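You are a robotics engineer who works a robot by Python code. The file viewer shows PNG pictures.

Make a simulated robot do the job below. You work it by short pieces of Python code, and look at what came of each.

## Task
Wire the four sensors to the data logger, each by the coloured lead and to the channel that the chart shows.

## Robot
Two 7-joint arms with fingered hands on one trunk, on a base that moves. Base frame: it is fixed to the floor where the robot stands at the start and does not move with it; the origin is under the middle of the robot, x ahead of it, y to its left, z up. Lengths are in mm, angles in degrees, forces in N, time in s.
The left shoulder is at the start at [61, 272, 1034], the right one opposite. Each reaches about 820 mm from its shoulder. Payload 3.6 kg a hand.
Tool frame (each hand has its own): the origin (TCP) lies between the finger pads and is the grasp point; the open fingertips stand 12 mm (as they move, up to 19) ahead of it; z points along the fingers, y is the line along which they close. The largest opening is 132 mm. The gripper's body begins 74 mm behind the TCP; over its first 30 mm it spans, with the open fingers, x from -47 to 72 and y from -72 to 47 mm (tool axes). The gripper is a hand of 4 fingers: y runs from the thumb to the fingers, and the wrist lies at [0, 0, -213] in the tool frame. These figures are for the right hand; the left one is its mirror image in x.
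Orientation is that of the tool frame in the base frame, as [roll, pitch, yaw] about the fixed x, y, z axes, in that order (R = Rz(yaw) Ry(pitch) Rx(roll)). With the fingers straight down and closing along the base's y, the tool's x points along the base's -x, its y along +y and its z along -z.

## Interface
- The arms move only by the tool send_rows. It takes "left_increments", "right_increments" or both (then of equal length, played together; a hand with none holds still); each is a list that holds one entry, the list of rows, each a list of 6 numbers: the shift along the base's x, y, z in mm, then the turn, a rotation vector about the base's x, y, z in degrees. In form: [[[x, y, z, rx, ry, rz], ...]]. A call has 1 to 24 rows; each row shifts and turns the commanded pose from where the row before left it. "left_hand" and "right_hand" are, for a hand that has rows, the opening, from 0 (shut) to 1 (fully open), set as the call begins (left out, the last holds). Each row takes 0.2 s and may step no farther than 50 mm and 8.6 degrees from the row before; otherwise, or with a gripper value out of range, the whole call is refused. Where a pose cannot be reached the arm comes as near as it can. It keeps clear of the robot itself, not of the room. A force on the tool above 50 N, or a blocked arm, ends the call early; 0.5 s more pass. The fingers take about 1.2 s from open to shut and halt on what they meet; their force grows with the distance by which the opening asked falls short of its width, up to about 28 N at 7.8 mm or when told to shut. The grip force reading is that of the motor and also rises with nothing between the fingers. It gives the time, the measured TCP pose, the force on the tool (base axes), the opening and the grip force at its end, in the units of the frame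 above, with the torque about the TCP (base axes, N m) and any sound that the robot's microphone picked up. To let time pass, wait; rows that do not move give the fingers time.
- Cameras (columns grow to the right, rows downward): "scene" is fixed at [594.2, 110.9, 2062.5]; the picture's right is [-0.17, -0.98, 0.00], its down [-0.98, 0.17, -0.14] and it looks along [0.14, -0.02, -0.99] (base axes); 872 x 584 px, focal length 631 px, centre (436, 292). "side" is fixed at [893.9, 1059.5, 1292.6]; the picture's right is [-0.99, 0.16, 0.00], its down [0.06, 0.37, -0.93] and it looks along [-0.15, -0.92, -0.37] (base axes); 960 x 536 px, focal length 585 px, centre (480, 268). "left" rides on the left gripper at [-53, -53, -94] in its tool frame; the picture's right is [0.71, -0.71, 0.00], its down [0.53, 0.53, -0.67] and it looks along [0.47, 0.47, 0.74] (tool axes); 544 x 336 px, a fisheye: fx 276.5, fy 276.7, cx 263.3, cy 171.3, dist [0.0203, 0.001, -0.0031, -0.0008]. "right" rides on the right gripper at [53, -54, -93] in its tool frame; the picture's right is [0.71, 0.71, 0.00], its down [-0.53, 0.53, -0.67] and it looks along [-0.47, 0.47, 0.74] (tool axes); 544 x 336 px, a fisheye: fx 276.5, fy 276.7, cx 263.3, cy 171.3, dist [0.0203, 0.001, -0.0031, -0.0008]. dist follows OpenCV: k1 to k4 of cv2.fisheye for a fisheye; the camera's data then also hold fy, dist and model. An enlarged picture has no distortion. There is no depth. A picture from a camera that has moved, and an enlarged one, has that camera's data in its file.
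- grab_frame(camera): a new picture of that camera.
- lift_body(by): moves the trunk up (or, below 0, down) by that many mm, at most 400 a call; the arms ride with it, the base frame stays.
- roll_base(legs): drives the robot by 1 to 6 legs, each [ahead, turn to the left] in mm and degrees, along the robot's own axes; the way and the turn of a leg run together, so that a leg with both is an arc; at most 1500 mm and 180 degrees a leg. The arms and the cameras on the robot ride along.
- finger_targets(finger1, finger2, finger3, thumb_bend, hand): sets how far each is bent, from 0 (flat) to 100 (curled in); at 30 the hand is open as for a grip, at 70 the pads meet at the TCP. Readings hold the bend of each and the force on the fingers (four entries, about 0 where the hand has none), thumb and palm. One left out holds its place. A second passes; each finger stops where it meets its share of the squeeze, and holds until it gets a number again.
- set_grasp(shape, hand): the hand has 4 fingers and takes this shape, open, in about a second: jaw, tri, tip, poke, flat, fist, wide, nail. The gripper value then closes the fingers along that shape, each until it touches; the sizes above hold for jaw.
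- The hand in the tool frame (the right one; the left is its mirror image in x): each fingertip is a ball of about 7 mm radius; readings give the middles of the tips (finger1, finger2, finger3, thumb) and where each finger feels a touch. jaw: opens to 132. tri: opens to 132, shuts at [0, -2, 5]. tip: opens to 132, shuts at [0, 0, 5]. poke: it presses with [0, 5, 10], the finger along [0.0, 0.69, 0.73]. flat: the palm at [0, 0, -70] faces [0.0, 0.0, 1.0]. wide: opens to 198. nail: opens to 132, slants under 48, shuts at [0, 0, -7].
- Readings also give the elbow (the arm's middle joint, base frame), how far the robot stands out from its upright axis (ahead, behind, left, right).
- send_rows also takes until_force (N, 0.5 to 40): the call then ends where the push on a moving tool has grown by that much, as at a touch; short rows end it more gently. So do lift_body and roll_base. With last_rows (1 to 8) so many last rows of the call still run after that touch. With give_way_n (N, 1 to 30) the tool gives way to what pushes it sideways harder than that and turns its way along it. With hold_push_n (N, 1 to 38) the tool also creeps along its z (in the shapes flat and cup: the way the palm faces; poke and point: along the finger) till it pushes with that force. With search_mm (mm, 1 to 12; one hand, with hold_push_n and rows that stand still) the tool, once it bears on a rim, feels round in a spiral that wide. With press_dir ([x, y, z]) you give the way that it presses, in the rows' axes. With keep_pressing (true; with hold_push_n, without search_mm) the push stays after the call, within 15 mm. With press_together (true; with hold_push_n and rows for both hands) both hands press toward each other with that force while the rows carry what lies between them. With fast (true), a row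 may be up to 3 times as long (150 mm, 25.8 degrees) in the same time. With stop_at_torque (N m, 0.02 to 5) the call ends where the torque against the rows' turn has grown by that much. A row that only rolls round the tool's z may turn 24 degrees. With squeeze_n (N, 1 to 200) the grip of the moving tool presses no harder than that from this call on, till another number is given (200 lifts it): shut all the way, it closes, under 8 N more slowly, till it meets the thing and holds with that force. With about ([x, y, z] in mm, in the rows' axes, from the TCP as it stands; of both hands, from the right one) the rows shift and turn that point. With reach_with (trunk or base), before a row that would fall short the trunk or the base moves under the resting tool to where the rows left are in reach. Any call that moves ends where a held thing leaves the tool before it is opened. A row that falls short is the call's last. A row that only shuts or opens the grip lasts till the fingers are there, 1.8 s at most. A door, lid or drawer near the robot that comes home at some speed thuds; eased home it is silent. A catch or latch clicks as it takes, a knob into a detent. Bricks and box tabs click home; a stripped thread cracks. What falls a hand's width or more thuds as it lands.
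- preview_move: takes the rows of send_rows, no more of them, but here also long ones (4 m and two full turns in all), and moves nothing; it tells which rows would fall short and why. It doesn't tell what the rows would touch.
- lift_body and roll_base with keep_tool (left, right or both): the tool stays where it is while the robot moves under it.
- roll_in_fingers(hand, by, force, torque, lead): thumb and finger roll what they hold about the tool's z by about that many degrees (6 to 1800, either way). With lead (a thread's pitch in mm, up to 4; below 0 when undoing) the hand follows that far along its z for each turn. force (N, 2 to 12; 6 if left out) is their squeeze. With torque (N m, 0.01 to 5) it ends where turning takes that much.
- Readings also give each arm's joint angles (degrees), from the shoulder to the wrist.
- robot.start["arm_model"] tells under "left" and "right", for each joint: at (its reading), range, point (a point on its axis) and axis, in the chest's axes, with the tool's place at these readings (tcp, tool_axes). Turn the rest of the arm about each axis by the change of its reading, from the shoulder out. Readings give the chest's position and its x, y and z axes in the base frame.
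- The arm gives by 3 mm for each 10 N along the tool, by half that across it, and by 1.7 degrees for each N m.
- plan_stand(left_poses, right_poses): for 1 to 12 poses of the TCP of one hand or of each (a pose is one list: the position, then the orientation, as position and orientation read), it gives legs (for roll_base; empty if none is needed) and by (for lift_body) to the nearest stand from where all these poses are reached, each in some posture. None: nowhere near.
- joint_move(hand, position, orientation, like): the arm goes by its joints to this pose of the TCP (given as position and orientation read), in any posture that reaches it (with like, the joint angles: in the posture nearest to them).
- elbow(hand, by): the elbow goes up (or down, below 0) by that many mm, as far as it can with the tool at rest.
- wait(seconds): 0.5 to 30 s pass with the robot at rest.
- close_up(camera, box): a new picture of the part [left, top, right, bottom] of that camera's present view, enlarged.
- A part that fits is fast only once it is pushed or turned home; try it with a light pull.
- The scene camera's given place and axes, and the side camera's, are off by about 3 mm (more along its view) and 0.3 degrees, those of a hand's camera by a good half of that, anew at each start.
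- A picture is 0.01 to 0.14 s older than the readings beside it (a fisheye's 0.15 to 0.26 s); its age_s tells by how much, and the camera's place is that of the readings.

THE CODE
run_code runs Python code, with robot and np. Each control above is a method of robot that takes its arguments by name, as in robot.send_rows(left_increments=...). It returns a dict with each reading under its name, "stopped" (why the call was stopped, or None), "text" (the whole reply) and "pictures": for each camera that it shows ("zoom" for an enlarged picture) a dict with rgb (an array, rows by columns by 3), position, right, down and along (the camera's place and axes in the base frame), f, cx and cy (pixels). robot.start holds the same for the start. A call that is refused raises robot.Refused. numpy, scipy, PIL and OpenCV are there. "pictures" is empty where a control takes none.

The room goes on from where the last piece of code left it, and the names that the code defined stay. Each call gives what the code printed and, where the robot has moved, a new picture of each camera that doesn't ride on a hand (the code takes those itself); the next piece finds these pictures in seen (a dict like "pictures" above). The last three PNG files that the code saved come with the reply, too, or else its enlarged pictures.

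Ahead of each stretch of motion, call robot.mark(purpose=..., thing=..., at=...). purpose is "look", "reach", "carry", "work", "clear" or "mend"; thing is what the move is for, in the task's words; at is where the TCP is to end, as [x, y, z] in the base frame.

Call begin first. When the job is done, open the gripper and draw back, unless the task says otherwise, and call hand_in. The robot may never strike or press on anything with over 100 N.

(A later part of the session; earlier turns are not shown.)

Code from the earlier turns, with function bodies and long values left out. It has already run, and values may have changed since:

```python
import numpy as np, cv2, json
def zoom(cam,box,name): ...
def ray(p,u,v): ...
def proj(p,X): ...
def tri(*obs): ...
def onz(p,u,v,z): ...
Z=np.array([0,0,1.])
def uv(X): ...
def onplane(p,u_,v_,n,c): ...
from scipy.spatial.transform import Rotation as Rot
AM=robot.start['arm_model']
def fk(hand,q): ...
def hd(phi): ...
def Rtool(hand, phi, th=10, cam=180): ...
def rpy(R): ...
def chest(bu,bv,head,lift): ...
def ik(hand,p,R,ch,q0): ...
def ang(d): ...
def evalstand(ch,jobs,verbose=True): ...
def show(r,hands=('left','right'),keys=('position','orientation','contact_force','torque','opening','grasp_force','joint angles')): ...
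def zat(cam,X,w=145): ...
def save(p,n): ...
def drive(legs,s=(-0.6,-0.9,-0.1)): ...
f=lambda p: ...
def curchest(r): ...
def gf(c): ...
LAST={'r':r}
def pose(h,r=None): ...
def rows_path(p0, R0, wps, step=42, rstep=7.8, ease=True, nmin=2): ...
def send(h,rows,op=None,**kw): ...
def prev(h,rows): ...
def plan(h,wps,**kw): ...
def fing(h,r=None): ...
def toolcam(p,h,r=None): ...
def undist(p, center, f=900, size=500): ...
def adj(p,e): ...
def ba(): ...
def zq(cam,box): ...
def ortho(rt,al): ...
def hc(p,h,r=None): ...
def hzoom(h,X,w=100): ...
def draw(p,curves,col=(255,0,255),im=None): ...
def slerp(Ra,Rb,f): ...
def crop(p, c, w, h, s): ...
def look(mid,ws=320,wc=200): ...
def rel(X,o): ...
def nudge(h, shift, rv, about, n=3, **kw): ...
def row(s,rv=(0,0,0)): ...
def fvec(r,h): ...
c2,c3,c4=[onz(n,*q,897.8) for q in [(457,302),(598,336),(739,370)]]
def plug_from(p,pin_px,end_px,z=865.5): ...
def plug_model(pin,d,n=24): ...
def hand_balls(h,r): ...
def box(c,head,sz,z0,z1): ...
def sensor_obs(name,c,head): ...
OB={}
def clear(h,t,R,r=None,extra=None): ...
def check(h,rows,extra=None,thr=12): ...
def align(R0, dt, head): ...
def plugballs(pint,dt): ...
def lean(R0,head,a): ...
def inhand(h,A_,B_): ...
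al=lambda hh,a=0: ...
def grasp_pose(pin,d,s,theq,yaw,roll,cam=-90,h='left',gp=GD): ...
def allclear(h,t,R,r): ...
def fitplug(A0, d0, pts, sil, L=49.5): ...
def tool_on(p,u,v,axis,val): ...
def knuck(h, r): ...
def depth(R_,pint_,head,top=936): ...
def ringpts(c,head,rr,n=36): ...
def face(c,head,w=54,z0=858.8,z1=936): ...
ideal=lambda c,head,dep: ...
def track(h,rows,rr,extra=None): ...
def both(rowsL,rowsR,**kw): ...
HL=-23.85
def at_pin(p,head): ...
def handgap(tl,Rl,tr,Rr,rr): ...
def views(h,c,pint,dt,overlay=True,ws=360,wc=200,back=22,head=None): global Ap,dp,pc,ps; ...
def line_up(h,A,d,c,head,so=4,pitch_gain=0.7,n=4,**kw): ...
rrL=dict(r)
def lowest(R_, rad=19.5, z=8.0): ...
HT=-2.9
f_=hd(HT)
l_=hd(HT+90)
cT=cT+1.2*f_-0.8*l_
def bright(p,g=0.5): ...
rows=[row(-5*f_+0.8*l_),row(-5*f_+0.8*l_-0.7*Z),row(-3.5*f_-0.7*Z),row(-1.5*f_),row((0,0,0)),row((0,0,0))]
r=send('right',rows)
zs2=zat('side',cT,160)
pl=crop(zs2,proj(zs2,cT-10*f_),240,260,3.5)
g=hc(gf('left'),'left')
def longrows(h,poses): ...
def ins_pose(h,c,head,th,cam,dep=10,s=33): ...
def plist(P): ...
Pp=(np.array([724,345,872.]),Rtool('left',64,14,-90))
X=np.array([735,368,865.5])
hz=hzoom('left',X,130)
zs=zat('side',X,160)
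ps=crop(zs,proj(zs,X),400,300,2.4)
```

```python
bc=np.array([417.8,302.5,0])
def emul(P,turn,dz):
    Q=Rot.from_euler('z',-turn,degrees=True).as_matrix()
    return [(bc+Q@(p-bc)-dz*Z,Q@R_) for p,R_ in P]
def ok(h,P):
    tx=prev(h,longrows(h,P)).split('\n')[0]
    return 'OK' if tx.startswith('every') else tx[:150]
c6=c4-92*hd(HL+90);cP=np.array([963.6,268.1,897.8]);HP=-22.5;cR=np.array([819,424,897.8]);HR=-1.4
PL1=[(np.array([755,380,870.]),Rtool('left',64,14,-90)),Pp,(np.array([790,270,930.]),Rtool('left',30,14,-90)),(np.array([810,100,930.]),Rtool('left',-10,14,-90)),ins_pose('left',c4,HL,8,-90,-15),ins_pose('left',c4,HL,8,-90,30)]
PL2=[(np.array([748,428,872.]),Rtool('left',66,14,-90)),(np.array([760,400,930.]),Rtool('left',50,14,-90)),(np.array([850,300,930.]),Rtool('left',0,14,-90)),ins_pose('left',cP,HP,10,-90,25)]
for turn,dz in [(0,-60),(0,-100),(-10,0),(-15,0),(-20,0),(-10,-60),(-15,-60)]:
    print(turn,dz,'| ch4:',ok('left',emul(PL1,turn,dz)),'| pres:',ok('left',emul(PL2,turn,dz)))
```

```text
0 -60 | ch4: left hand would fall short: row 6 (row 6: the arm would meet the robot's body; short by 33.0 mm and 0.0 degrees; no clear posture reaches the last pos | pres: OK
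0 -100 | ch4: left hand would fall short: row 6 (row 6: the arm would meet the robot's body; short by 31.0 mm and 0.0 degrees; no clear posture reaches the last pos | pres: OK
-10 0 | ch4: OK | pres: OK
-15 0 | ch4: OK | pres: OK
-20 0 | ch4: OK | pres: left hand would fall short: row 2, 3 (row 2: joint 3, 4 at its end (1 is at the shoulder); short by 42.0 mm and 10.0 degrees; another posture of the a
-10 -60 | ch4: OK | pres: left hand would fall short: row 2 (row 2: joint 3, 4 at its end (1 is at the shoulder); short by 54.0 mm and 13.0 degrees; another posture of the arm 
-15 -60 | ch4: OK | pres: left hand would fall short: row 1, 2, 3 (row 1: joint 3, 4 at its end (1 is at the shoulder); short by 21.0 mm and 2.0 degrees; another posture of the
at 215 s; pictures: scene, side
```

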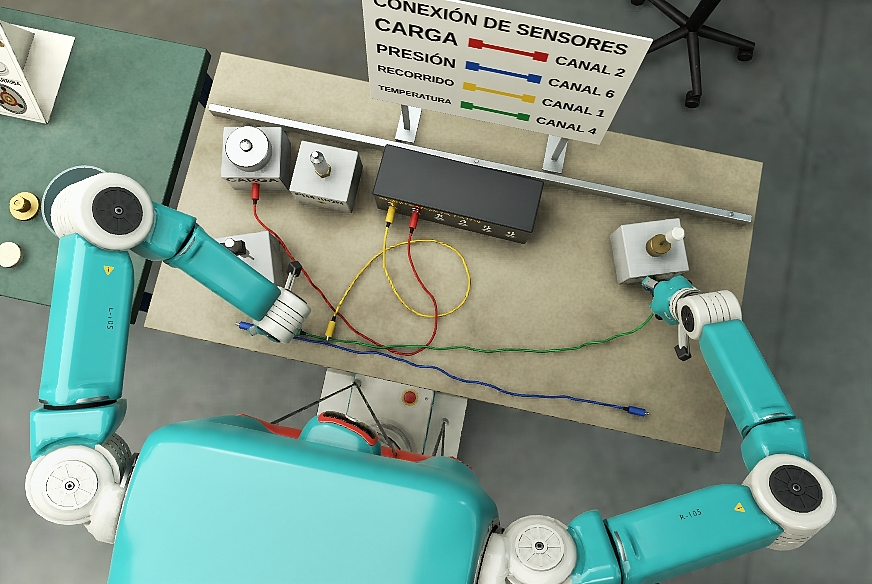

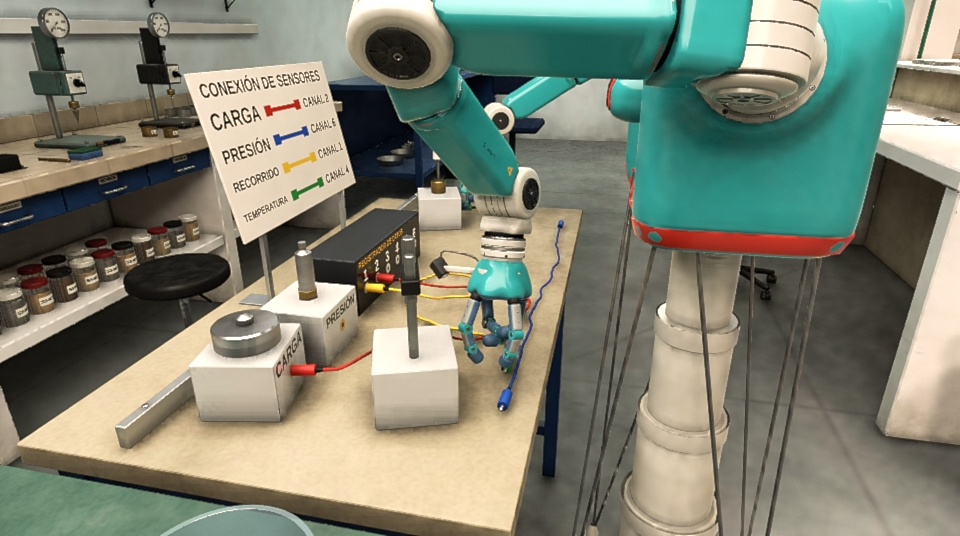

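```python
t,R=pose('right')
robot.mark(purpose='clear',thing='green lead, right plug (in TEMPERATURA)',at=(t-45*f_+50*Z).round(0).tolist())
r=robot.finger_targets(finger2=59,finger3=61,hand='right');LAST['r']=r;fing('right');print(fvec(r,'right').round(1))
t,R=pose('right')
rows=plan('right',[(t-8*f_+20*Z,R),(t-45*f_+50*Z,R)],step=22)
r=send('right',rows);show(r,['right'])
robot.mark(purpose='reach',thing='green lead, left plug',at=Pp[0].round(0).tolist())
r=robot.roll_base(legs=[[0,-10]],keep_tool='left');LAST['r']=r;show(r);print(r['robot x, y, heading'],r['chest position'])
X=np.array([735,368,865.5]);hz=hzoom('left',X,130);save(hz,'b')
zs=zat('side',X,160);ps=crop(zs,proj(zs,X),400,300,2.4);save(ps,'a')
zc2=zat('scene',cT);pc2=crop(zc2,proj(zc2,cT-15*f_),260,220,3.5);save(draw(pc2,ideal(cT,HT,10),(0,255,255)),'c')
```

```text
tips [[-17.9, 0.1, -40.3], [0.2, 24.3, 5.9], [-21.7, -0.5, 4.7], [-0.2, 13.7, -13.3]] bend [100.0, 59.0, 61.0, 88.0] ff [0.0, 0.1, 0.0, 0.0, 0.1, 0.0] []
[ 0.5 -0.1  0. ]
t 217.8 stopped None
  right position [633.5, -319.4, 960.2]; orientation [167.7, 11.6, 129.6]; contact_force [0.5, 0.2, 0.0]; torque [0.01, 0.03, -0.02]; opening 20.0; grasp_force 0.2; joint angles [49.8, 92.8, -76.3, 102.0, 90.6, -43.2, -40.5]
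t 220.4 stopped None
  left position [756.3, 382.9, 899.6]; orientation [167.8, 11.7, -162.0]; contact_force [0.6, -0.6, -0.4]; torque [-0.01, -0.01, -0.01]; opening 37.5; grasp_force 0.0; joint angles [90.7, 37.9, -124.5, 131.1, -112.3, 63.4, 75.2]
  right position [521.3, -346.0, 959.2]; orientation [167.6, 11.7, 119.4]; contact_force [-0.2, 1.1, 0.2]; torque [0.0, 0.04, 0.0]; opening 20.6; grasp_force 0.0; joint angles [48.9, 93.1, -75.7, 100.6, 92.4, -42.9, -43.0]
[423.9, 314.8, -30.9] [423.3, 310.5, 1272.6]
at 220 s; pictures: scene, side, b.png, a.png, c.png
```

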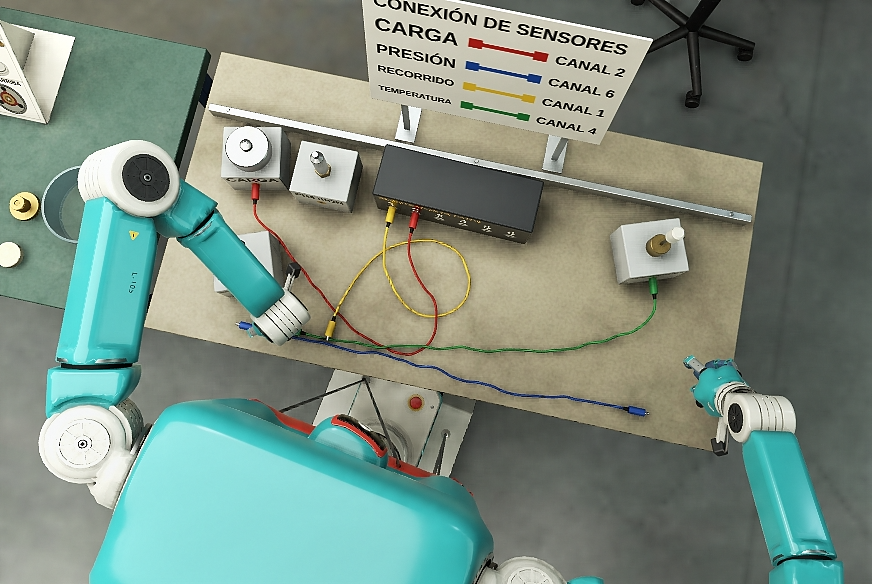

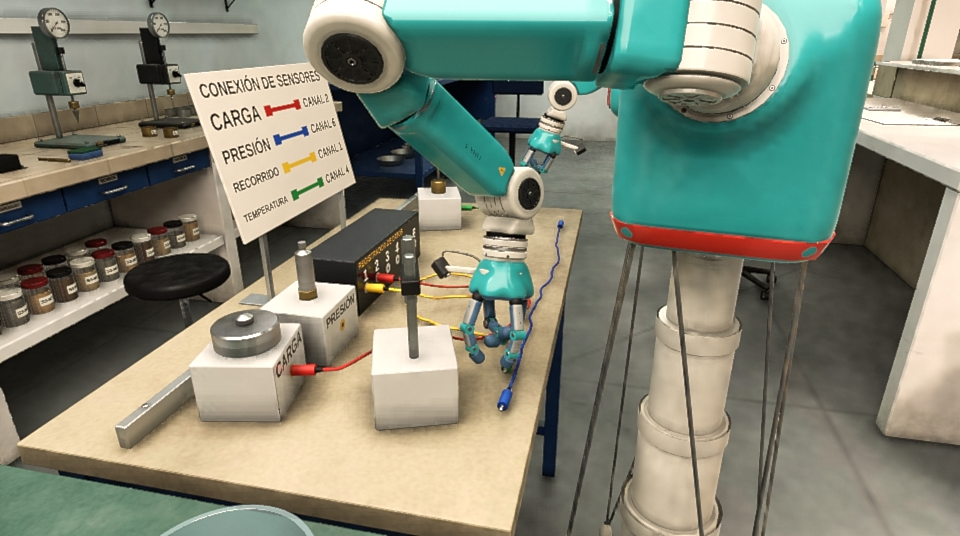

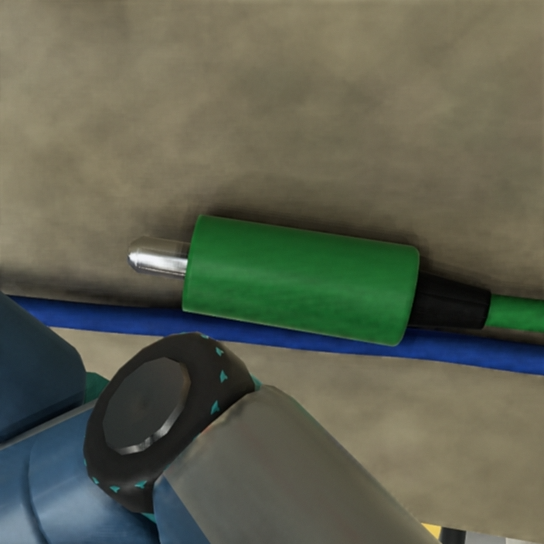

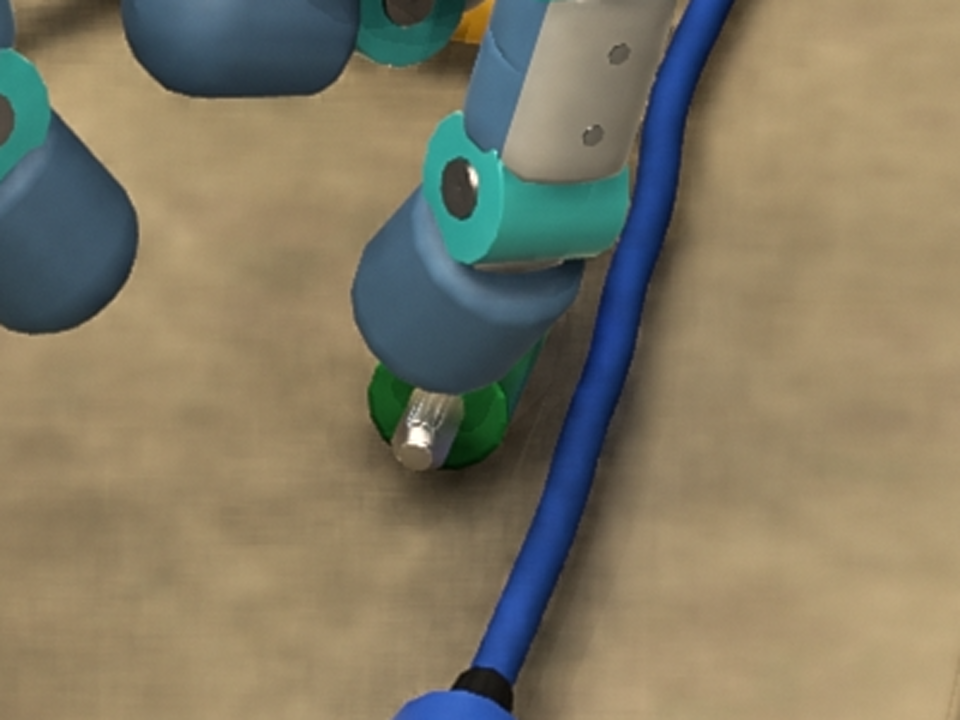

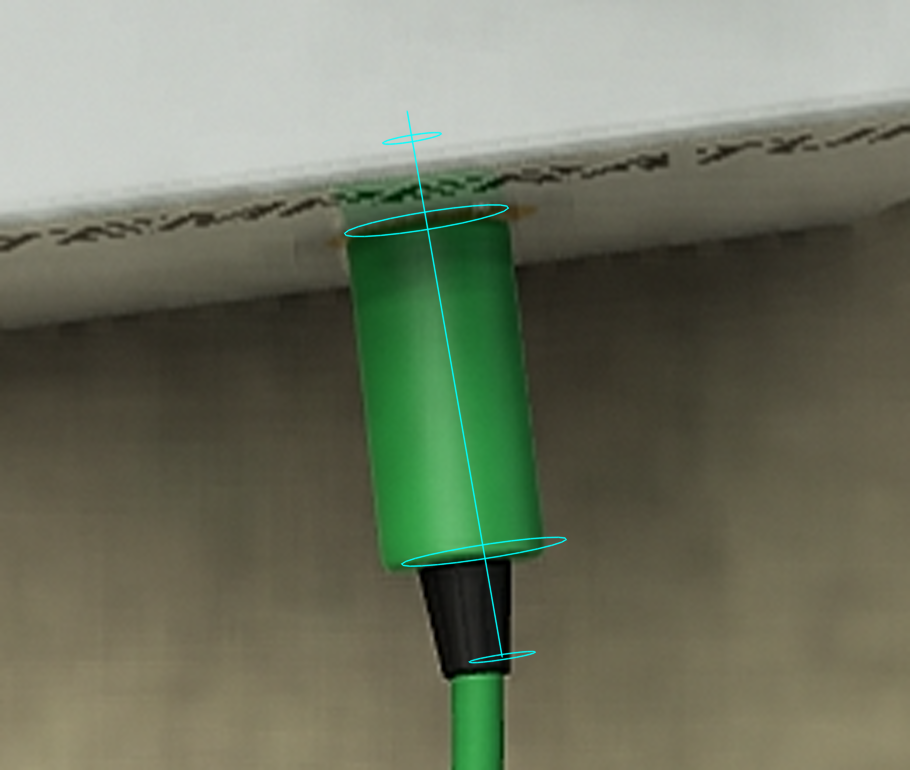

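```python
A_,d=fitplug(np.array([744,388,865.5]),hd(65),[(hz,128,255,0),(hz,487,309,49.5),(ps,415,455,0),(ps,439,405,10)],[(hz,215,216,7),(hz,405,245,7),(hz,200,314,7),(hz,390,344,7),(ps,369,400,7),(ps,511,420,7)])
gl=A_.copy();phg=ang(d);fg=hd(phg);lg=hd(phg+90)
for u,v in [(497,665),(535,580),(570,470),(605,370),(630,270),(660,170)]:
    X=onz(ps,u,v,861)-gl;print('blue cable',round(X@fg,1),round(X@lg,1))
t,R=pose('left')
print('tips rel',[( ((t+R@np.array(q)-gl)@fg).round(1),((t+R@np.array(q)-gl)@lg).round(1),(t+R@np.array(q))[2].round(1)) for q in r['left_fingertips'][:2]],r['left_fingertips'])
RgL=Rtool('left',phg,14,-90);gl[2]=865.5;tgL=gl-34*fg-RgL@np.array([-7.4,7.4,7.5]);print(tgL)
PL1=[(tgL+40*fg-14*lg-3*Z,RgL),(tgL-3*Z,RgL),(tgL+np.array([10,-5,40]),RgL),(np.array([790,270,930.]),Rtool('left',30,14,-90)),(np.array([810,100,930.]),Rtool('left',-10,14,-90)),ins_pose('left',c4,HL,8,-90,-15),ins_pose('left',c4,HL,8,-90,26)]
print(ok('left',PL1),ok('left',PL2))
print(allclear('left',*PL1[0],rrL))
```

```text
pin [744.3 383.7 865.5] heading 64.3 pitch 1.3 res [ 0.6  0.3 -0.2 -0.1 -0.3  0.  -0.3  0.   0.  -0.4 -0.   0.2 -0.2 -0.3 -0.  -0.3 -0.5 -0.5]
blue cable 26.0 14.0
blue cable 11.2 14.1
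blue cable -8.3 12.9
blue cable -27.0 12.1
blue cable -46.1 10.3
blue cable -66.2 8.9
tips rel [(np.float64(23.1), np.float64(-28.5), np.float64(898.5)), (np.float64(22.5), np.float64(7.5), np.float64(900.2))] [[-24.7, 0.2, 6.4], [0.9, 25.5, 4.7], [-12.6, 0.2, -17.1], [0.0, 24.1, -34.3]]
[724.43 342.28 870.25]
OK OK
{'rec': 9.5}
at 220 s; pictures: scene, side
```

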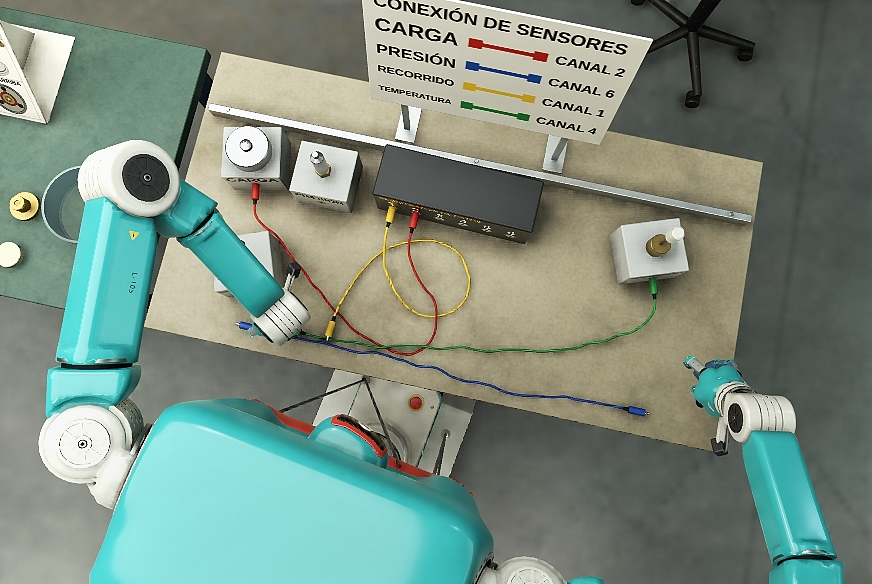

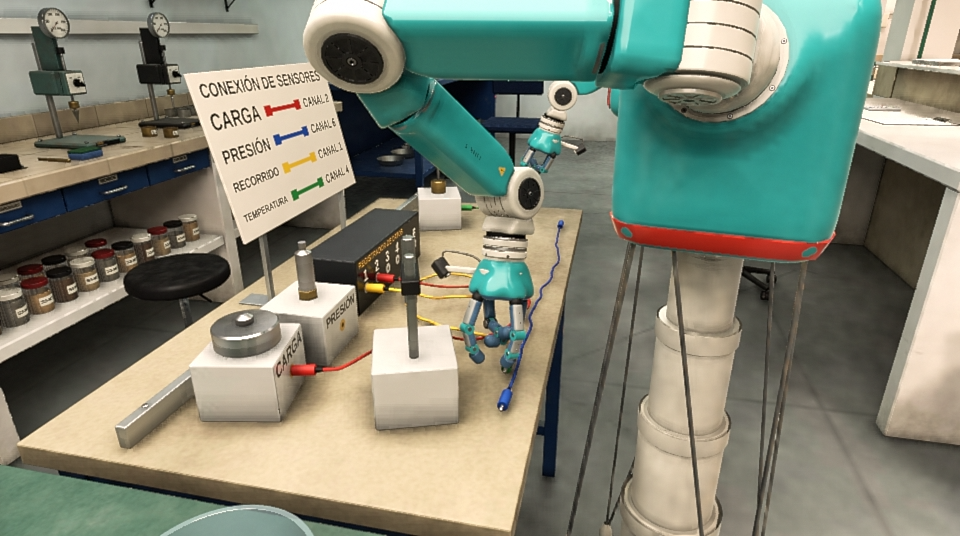

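```python
tip2=np.array([0.5,25.5,4.7])
p0=gl+12*fg+3*lg-RgL@tip2;p0[2]=871.5;print(p0,allclear('left',p0,RgL,rrL))
robot.mark(purpose='reach',thing='green lead, left plug',at=tgL.round(0).tolist())
rows=plan('left',[(p0+Z*12,RgL),(p0,RgL)],step=10)
r=send('left',rows)
r=send('left',[row((0,0,-1.2))]*8,until_force=1.5);show(r,['left']);fing('left')
zs=zat('side',X,160);ps=crop(zs,proj(zs,X),400,300,2.4);save(ps,'a')
```

```text
[755.47 371.38 871.5 ] {'rec': 8.4}
t 223.2 stopped stopped in row 4 (left hand): the force on the tool changed by as much as was asked; the commanded pose now lies on the row's line, as far along as the tool got
  left position [755.0, 371.7, 868.2]; orientation [169.9, 10.0, -161.7]; contact_force [1.0, 0.2, 1.7]; torque [0.01, -0.03, -0.02]; opening 37.2; grasp_force 0.5; joint angles [86.0, 36.1, -124.5, 126.4, -116.8, 61.4, 75.3]
  tips [[-24.9, 0.3, 4.5], [0.9, 25.5, 4.7], [-12.8, 0.2, -16.7], [0.0, 24.1, -34.3]] bend [59.0, 59.0, 87.0, 100.0] ff [0.0, 1.2, 0.0, 0.1, 0.0, 0.0] [('left_touch', [None, [3.1, 23.9, 13.2], None, None])]
at 223 s; pictures: scene, side, a.png
```

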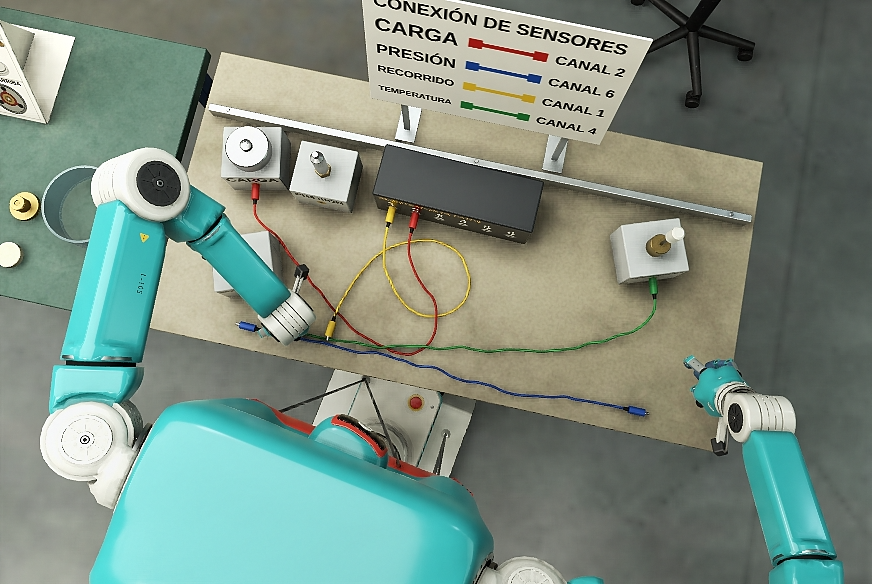

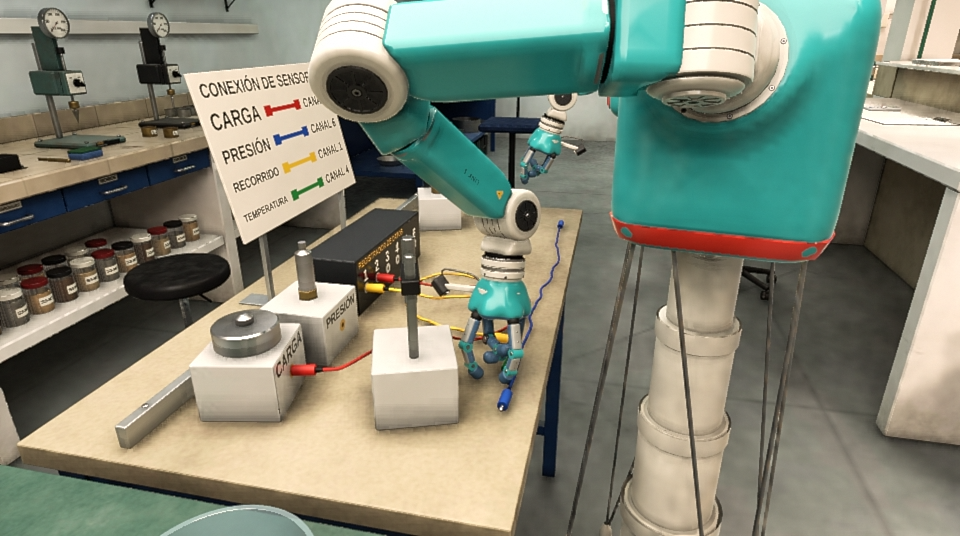

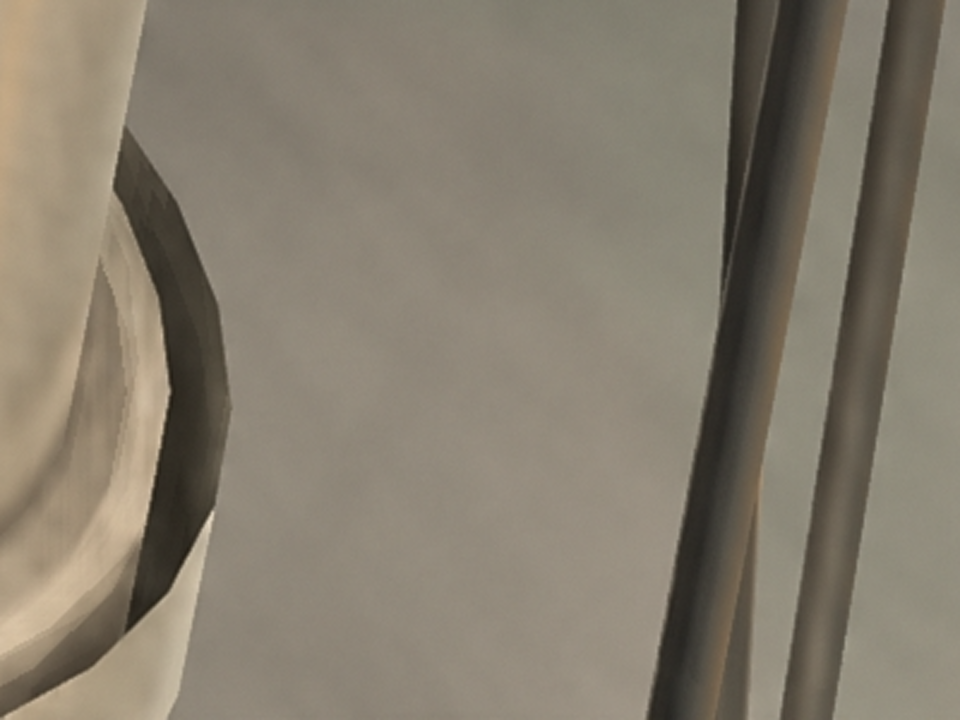

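```python
t,R=pose('left');ztouchL=868.0
sh=tgL-t;a=sh@fg;b=sh@lg;print(a,b)
rows=[row(1.3*Z+2*lg),row(5*lg),row(5*lg-2*fg),row((b-12)*lg-6*fg),row((a+8)*0.35*fg),row((a+8)*0.35*fg),row((a+8)*0.3*fg+0.9*Z)]
r=send('left',rows,until_force=5);show(r,['left']);fing('left')
Xg=gl-25*fg
zs=zat('side',Xg,160);ps=crop(zs,proj(zs,Xg),400,300,2.4);save(draw(ps,plug_model(gl,fg),(0,255,255)),'a')
hz=hzoom('left',Xg,150);save(draw(hz,plug_model(gl,fg),(0,255,255)),'b')
t,R=pose('left');print((R.T@(gl-34*fg-t)).round(1))
```

```text
-39.75872087793648 14.82093046461907
t 225.9 stopped None
  left position [725.0, 341.0, 870.0]; orientation [169.9, 10.0, -161.7]; contact_force [-0.7, 0.0, -0.3]; torque [-0.01, 0.0, -0.01]; opening 38.2; grasp_force 0.1; joint angles [85.1, 29.7, -120.0, 124.8, -113.7, 65.0, 78.7]
  tips [[-25.0, 0.1, 5.7], [0.9, 25.5, 4.7], [-11.9, -0.3, -16.8], [0.0, 24.1, -34.3]] bend [59.0, 59.0, 87.0, 100.0] ff [0.0, 0.1, 0.0, 0.0, 0.0, 0.0] []
[-7.3  8.8  7.5]
at 226 s; pictures: scene, side, a.png, b.png
```

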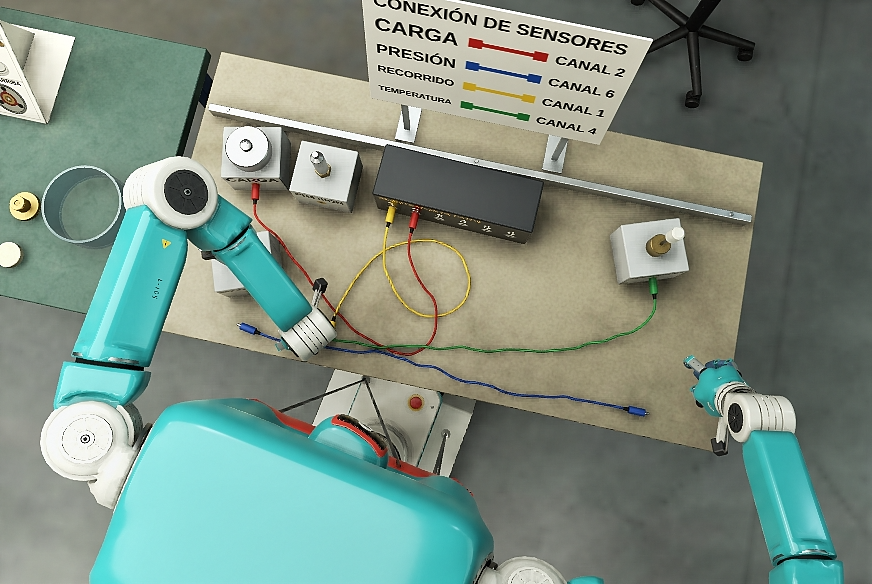

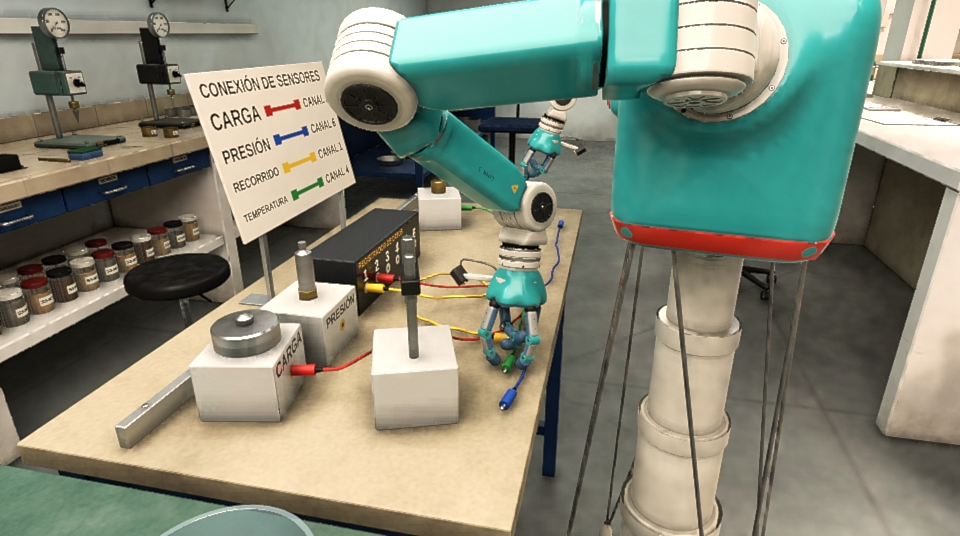

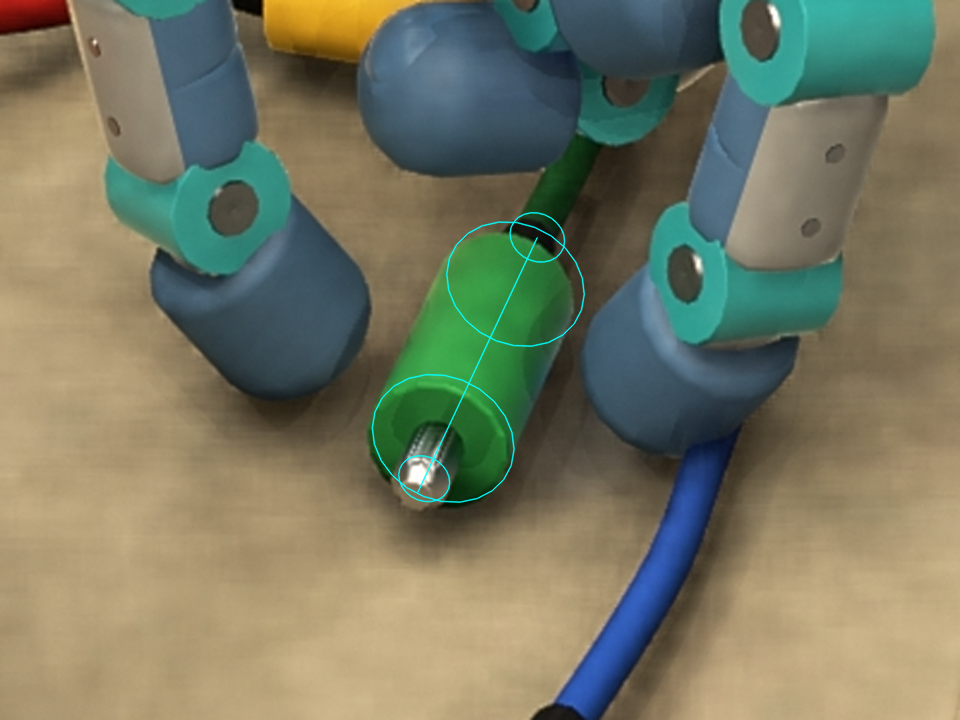

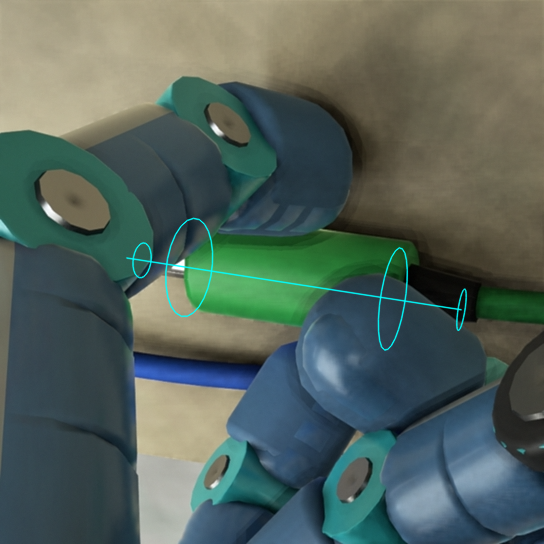

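```python
import inspect
pS=gf('scene');pD=gf('side')
save(crop(pS,(436,230),620,420,1.6),'a')
p=hzoom('left',gl-25*hd(phg),140);save(draw(p,plug_model(gl,hd(phg)),(0,255,255)),'b')
save(pD,'c')
r=LAST['r'];show(r);fing('left')
print(gl,phg)
print(OB)
```

```text
t 225.9 stopped None
  left position [725.0, 341.0, 870.0]; orientation [169.9, 10.0, -161.7]; contact_force [-0.7, 0.0, -0.3]; torque [-0.01, 0.0, -0.01]; opening 38.2; grasp_force 0.1; joint angles [85.1, 29.7, -120.0, 124.8, -113.7, 65.0, 78.7]
  right position [521.4, -345.0, 958.5]; orientation [167.6, 11.7, 119.4]; contact_force [0.0, 0.2, 0.2]; torque [0.01, 0.0, -0.04]; opening 20.1; grasp_force 0.1; joint angles [48.9, 93.0, -75.7, 100.5, 92.4, -42.9, -43.0]
  tips [[-25.0, 0.1, 5.7], [0.9, 25.5, 4.7], [-11.9, -0.3, -16.8], [0.0, 24.1, -34.3]] bend [59.0, 59.0, 87.0, 100.0] ff [0.0, 0.1, 0.0, 0.0, 0.0, 0.0] []
[744.33 383.72 865.5 ] 64.34227437586225
{'rec': (array([867.75, 422.25]), -1.4, array([49., 54.]), 858, 936), 'rec post': (array([868.36, 447.24]), -1.4, array([7., 7.]), 936, 1068), 'rec probe': (array([867.21, 400.26]), -1.4, array([9., 9.]), 990, 1073), 'rec bar': (array([867.75, 422.25]), -1.4, array([11., 36.]), 1025, 1046), 'rec rod': (array([867.21, 400.26]), -1.4, array([2.5, 2.5]), 936, 990), 'carga': (array([1069.74,  377.5 ]), -10.3, array([49., 54.]), 858, 936), 'disc': (array([1069.74,  377.5 ]), -10.3, array([35., 35.]), 936, 964), 'button': (array([1069.74,  377.5 ]), -10.3, array([11., 11.]), 936, 976), 'pres': (array([1008.84,  249.35]), -22.5, array([49., 54.]), 858, 936), 'col': (array([1008.84,  249.35]), -22.5, array([10.5, 10.5]), 936, 1012), 'temp': (array([ 761.4 , -324.34]), -2.9, array([49., 54.]), 858, 936), 'brass': (array([ 761.4 , -324.34]), -2.9, array([18., 18.]),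 936, 968), 'trod': (array([ 761.4 , -324.34]), -2.9, array([11., 11.]), 936, 1053), 'logger': (array([927.35,  11.54]), -23.85, array([ 48., 150.]), 858, 957)}
at 226 s; pictures: a.png, b.png, c.png
```

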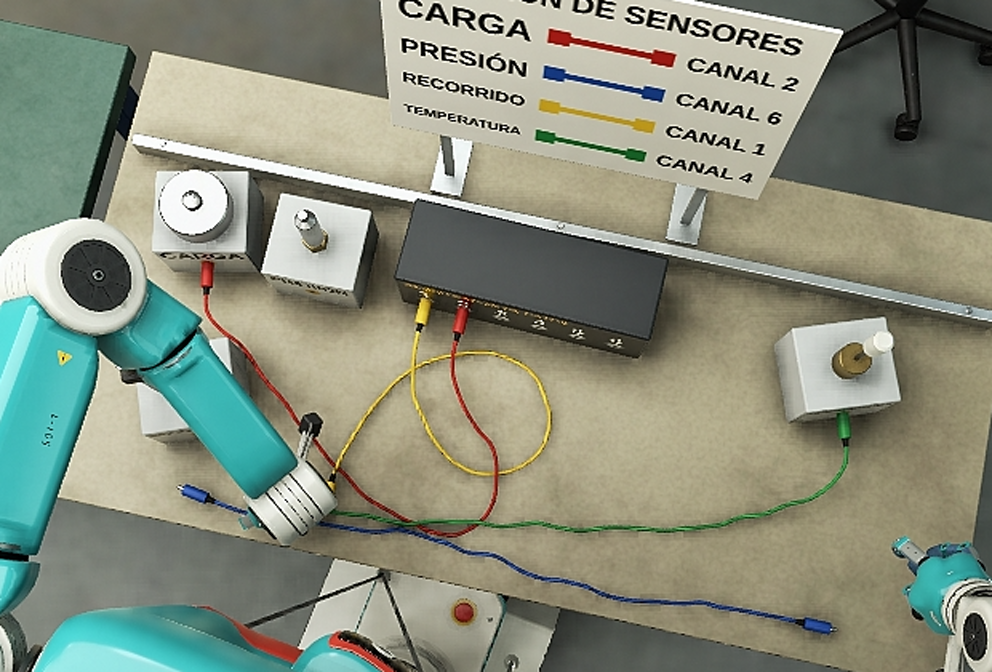

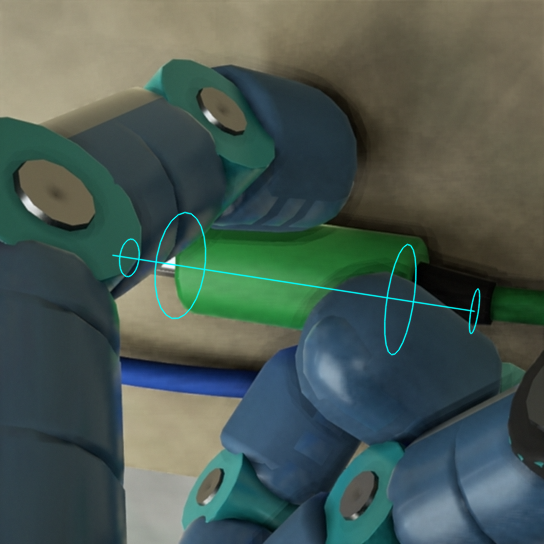

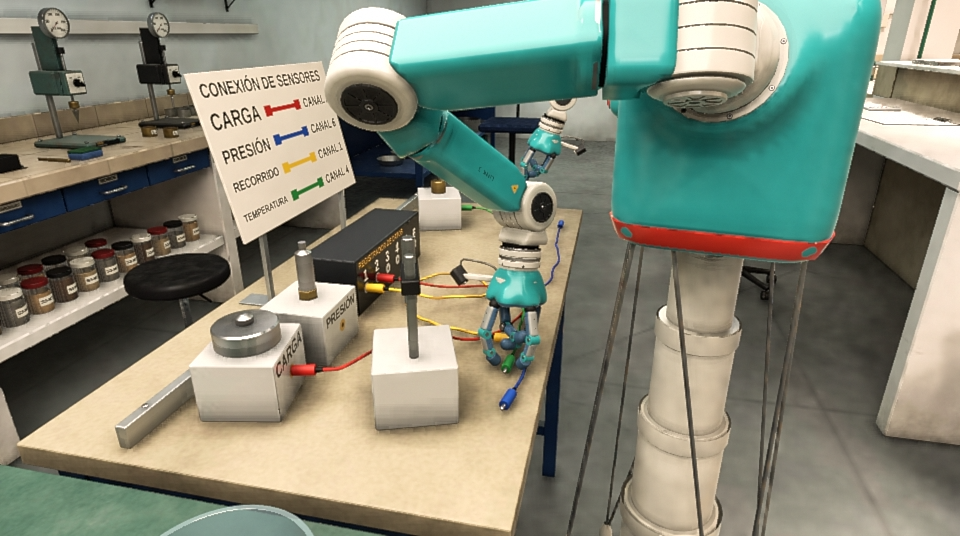

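```python
t,R=pose('left')
robot.mark(purpose='reach',thing='green lead, free plug',at=t.round(0).tolist())
r=robot.finger_targets(finger1=70,finger2=70,hand='left');LAST['r']=r
show(r,('left',));fing('left')
p=hzoom('left',gl-25*hd(phg),140);save(draw(p,plug_model(gl,hd(phg)),(0,255,255)),'b')
z=zat('side',gl-25*hd(phg),100);save(draw(z,plug_model(gl,hd(phg)),(0,255,255)),'a')
```

```text
t 227.2 stopped None
  left position [725.9, 341.7, 874.0]; orientation [170.1, 10.6, -161.7]; contact_force [0.7, -0.2, 11.6]; torque [0.09, -0.15, -0.01]; opening 37.7; grasp_force 7.9; joint angles [85.6, 29.8, -119.7, 125.2, -113.3, 65.5, 78.9]
  tips [[-16.8, -0.1, 10.0], [0.5, 15.8, 8.9], [-11.9, -0.3, -16.8], [-0.4, 22.9, -33.8]] bend [61.0, 63.0, 86.0, 100.0] ff [9.8, 5.7, 0.0, 0.0, 0.0, 0.0] [('left_touch', [[-17.0, -1.1, 15.1], [-1.1, 14.1, 12.6], None, None])]
at 227 s; pictures: scene, side, b.png, a.png
```

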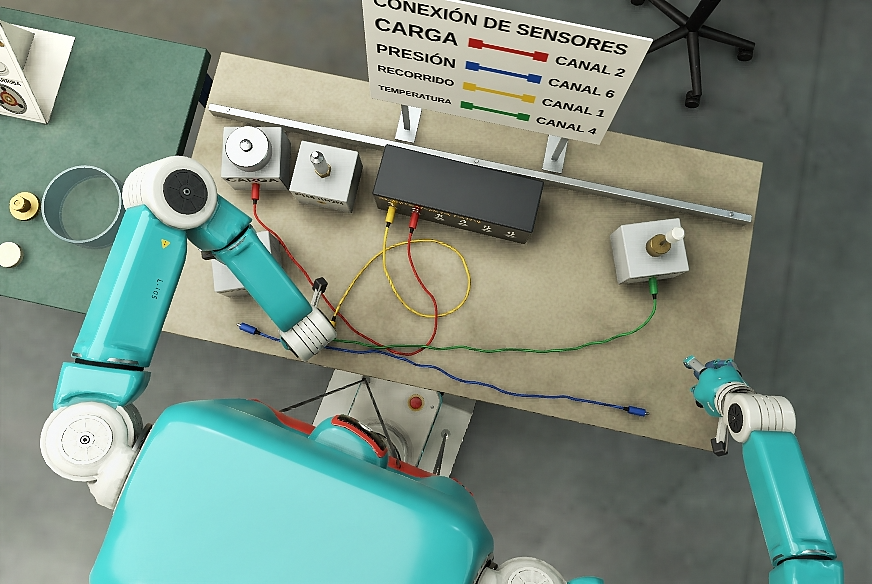

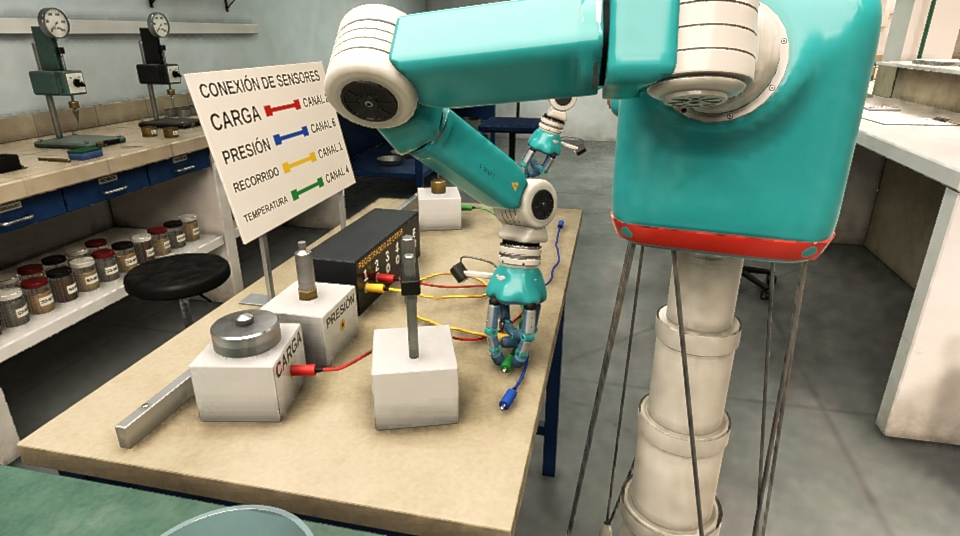

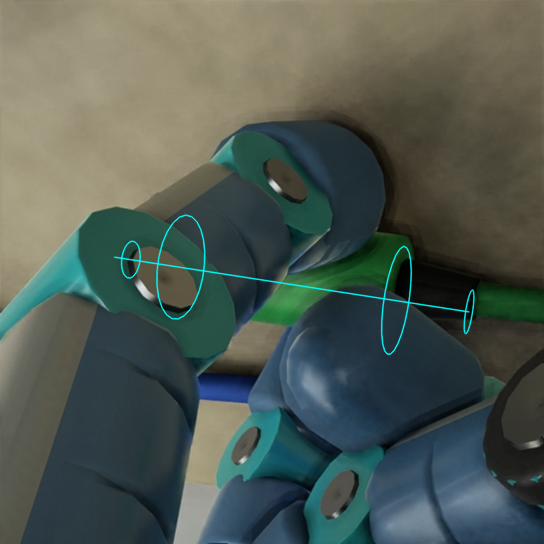

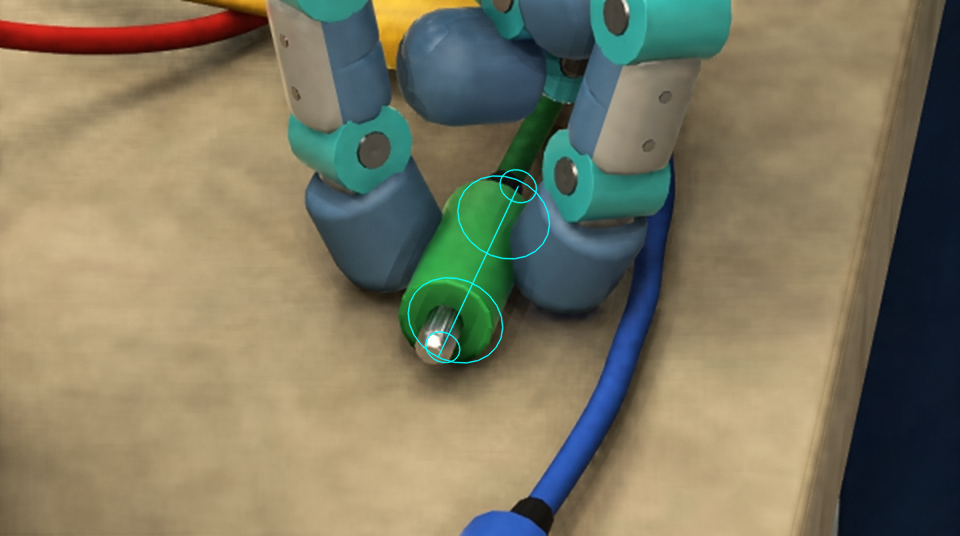

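```python
t,R=pose('left')
robot.mark(purpose='carry',thing='green lead plug to CANAL 4',at=(c4-25*hd(HL)).round(0).tolist())
r=send('left',[row([0,0,2]),row([0,0,2.5]),row([0,0,3.5]),row([0,0,4]),row([0,0,3])])
show(r,('left',));fing('left')
t,R=pose('left')
p=hzoom('left',gl-25*hd(phg)+10*Z,140);save(draw(p,plug_model(gl+10*Z,hd(phg)),(0,255,255)),'b')
z=zat('side',gl-25*hd(phg)+10*Z,100);save(draw(z,plug_model(gl+10*Z,hd(phg)),(0,255,255)),'a')
```

```text
t 228.6 stopped None
  left position [723.9, 343.9, 886.7]; orientation [170.0, 10.1, -161.6]; contact_force [0.1, -0.1, -1.1]; torque [-0.03, 0.0, 0.01]; opening 37.9; grasp_force 3.7; joint angles [87.2, 30.8, -119.2, 127.2, -112.1, 65.3, 79.0]
  tips [[-16.3, 0.3, 12.3], [0.0, 17.4, 9.7], [-11.9, -0.3, -16.8], [0.3, 23.2, -32.0]] bend [61.0, 61.0, 86.0, 100.0] ff [3.6, 3.6, 0.0, 0.1, 0.0, 0.1] [('left_touch', [[-13.1, 3.9, 12.2], [-2.6, 12.8, 10.7], None, None])]
at 229 s; pictures: scene, side, b.png, a.png
```

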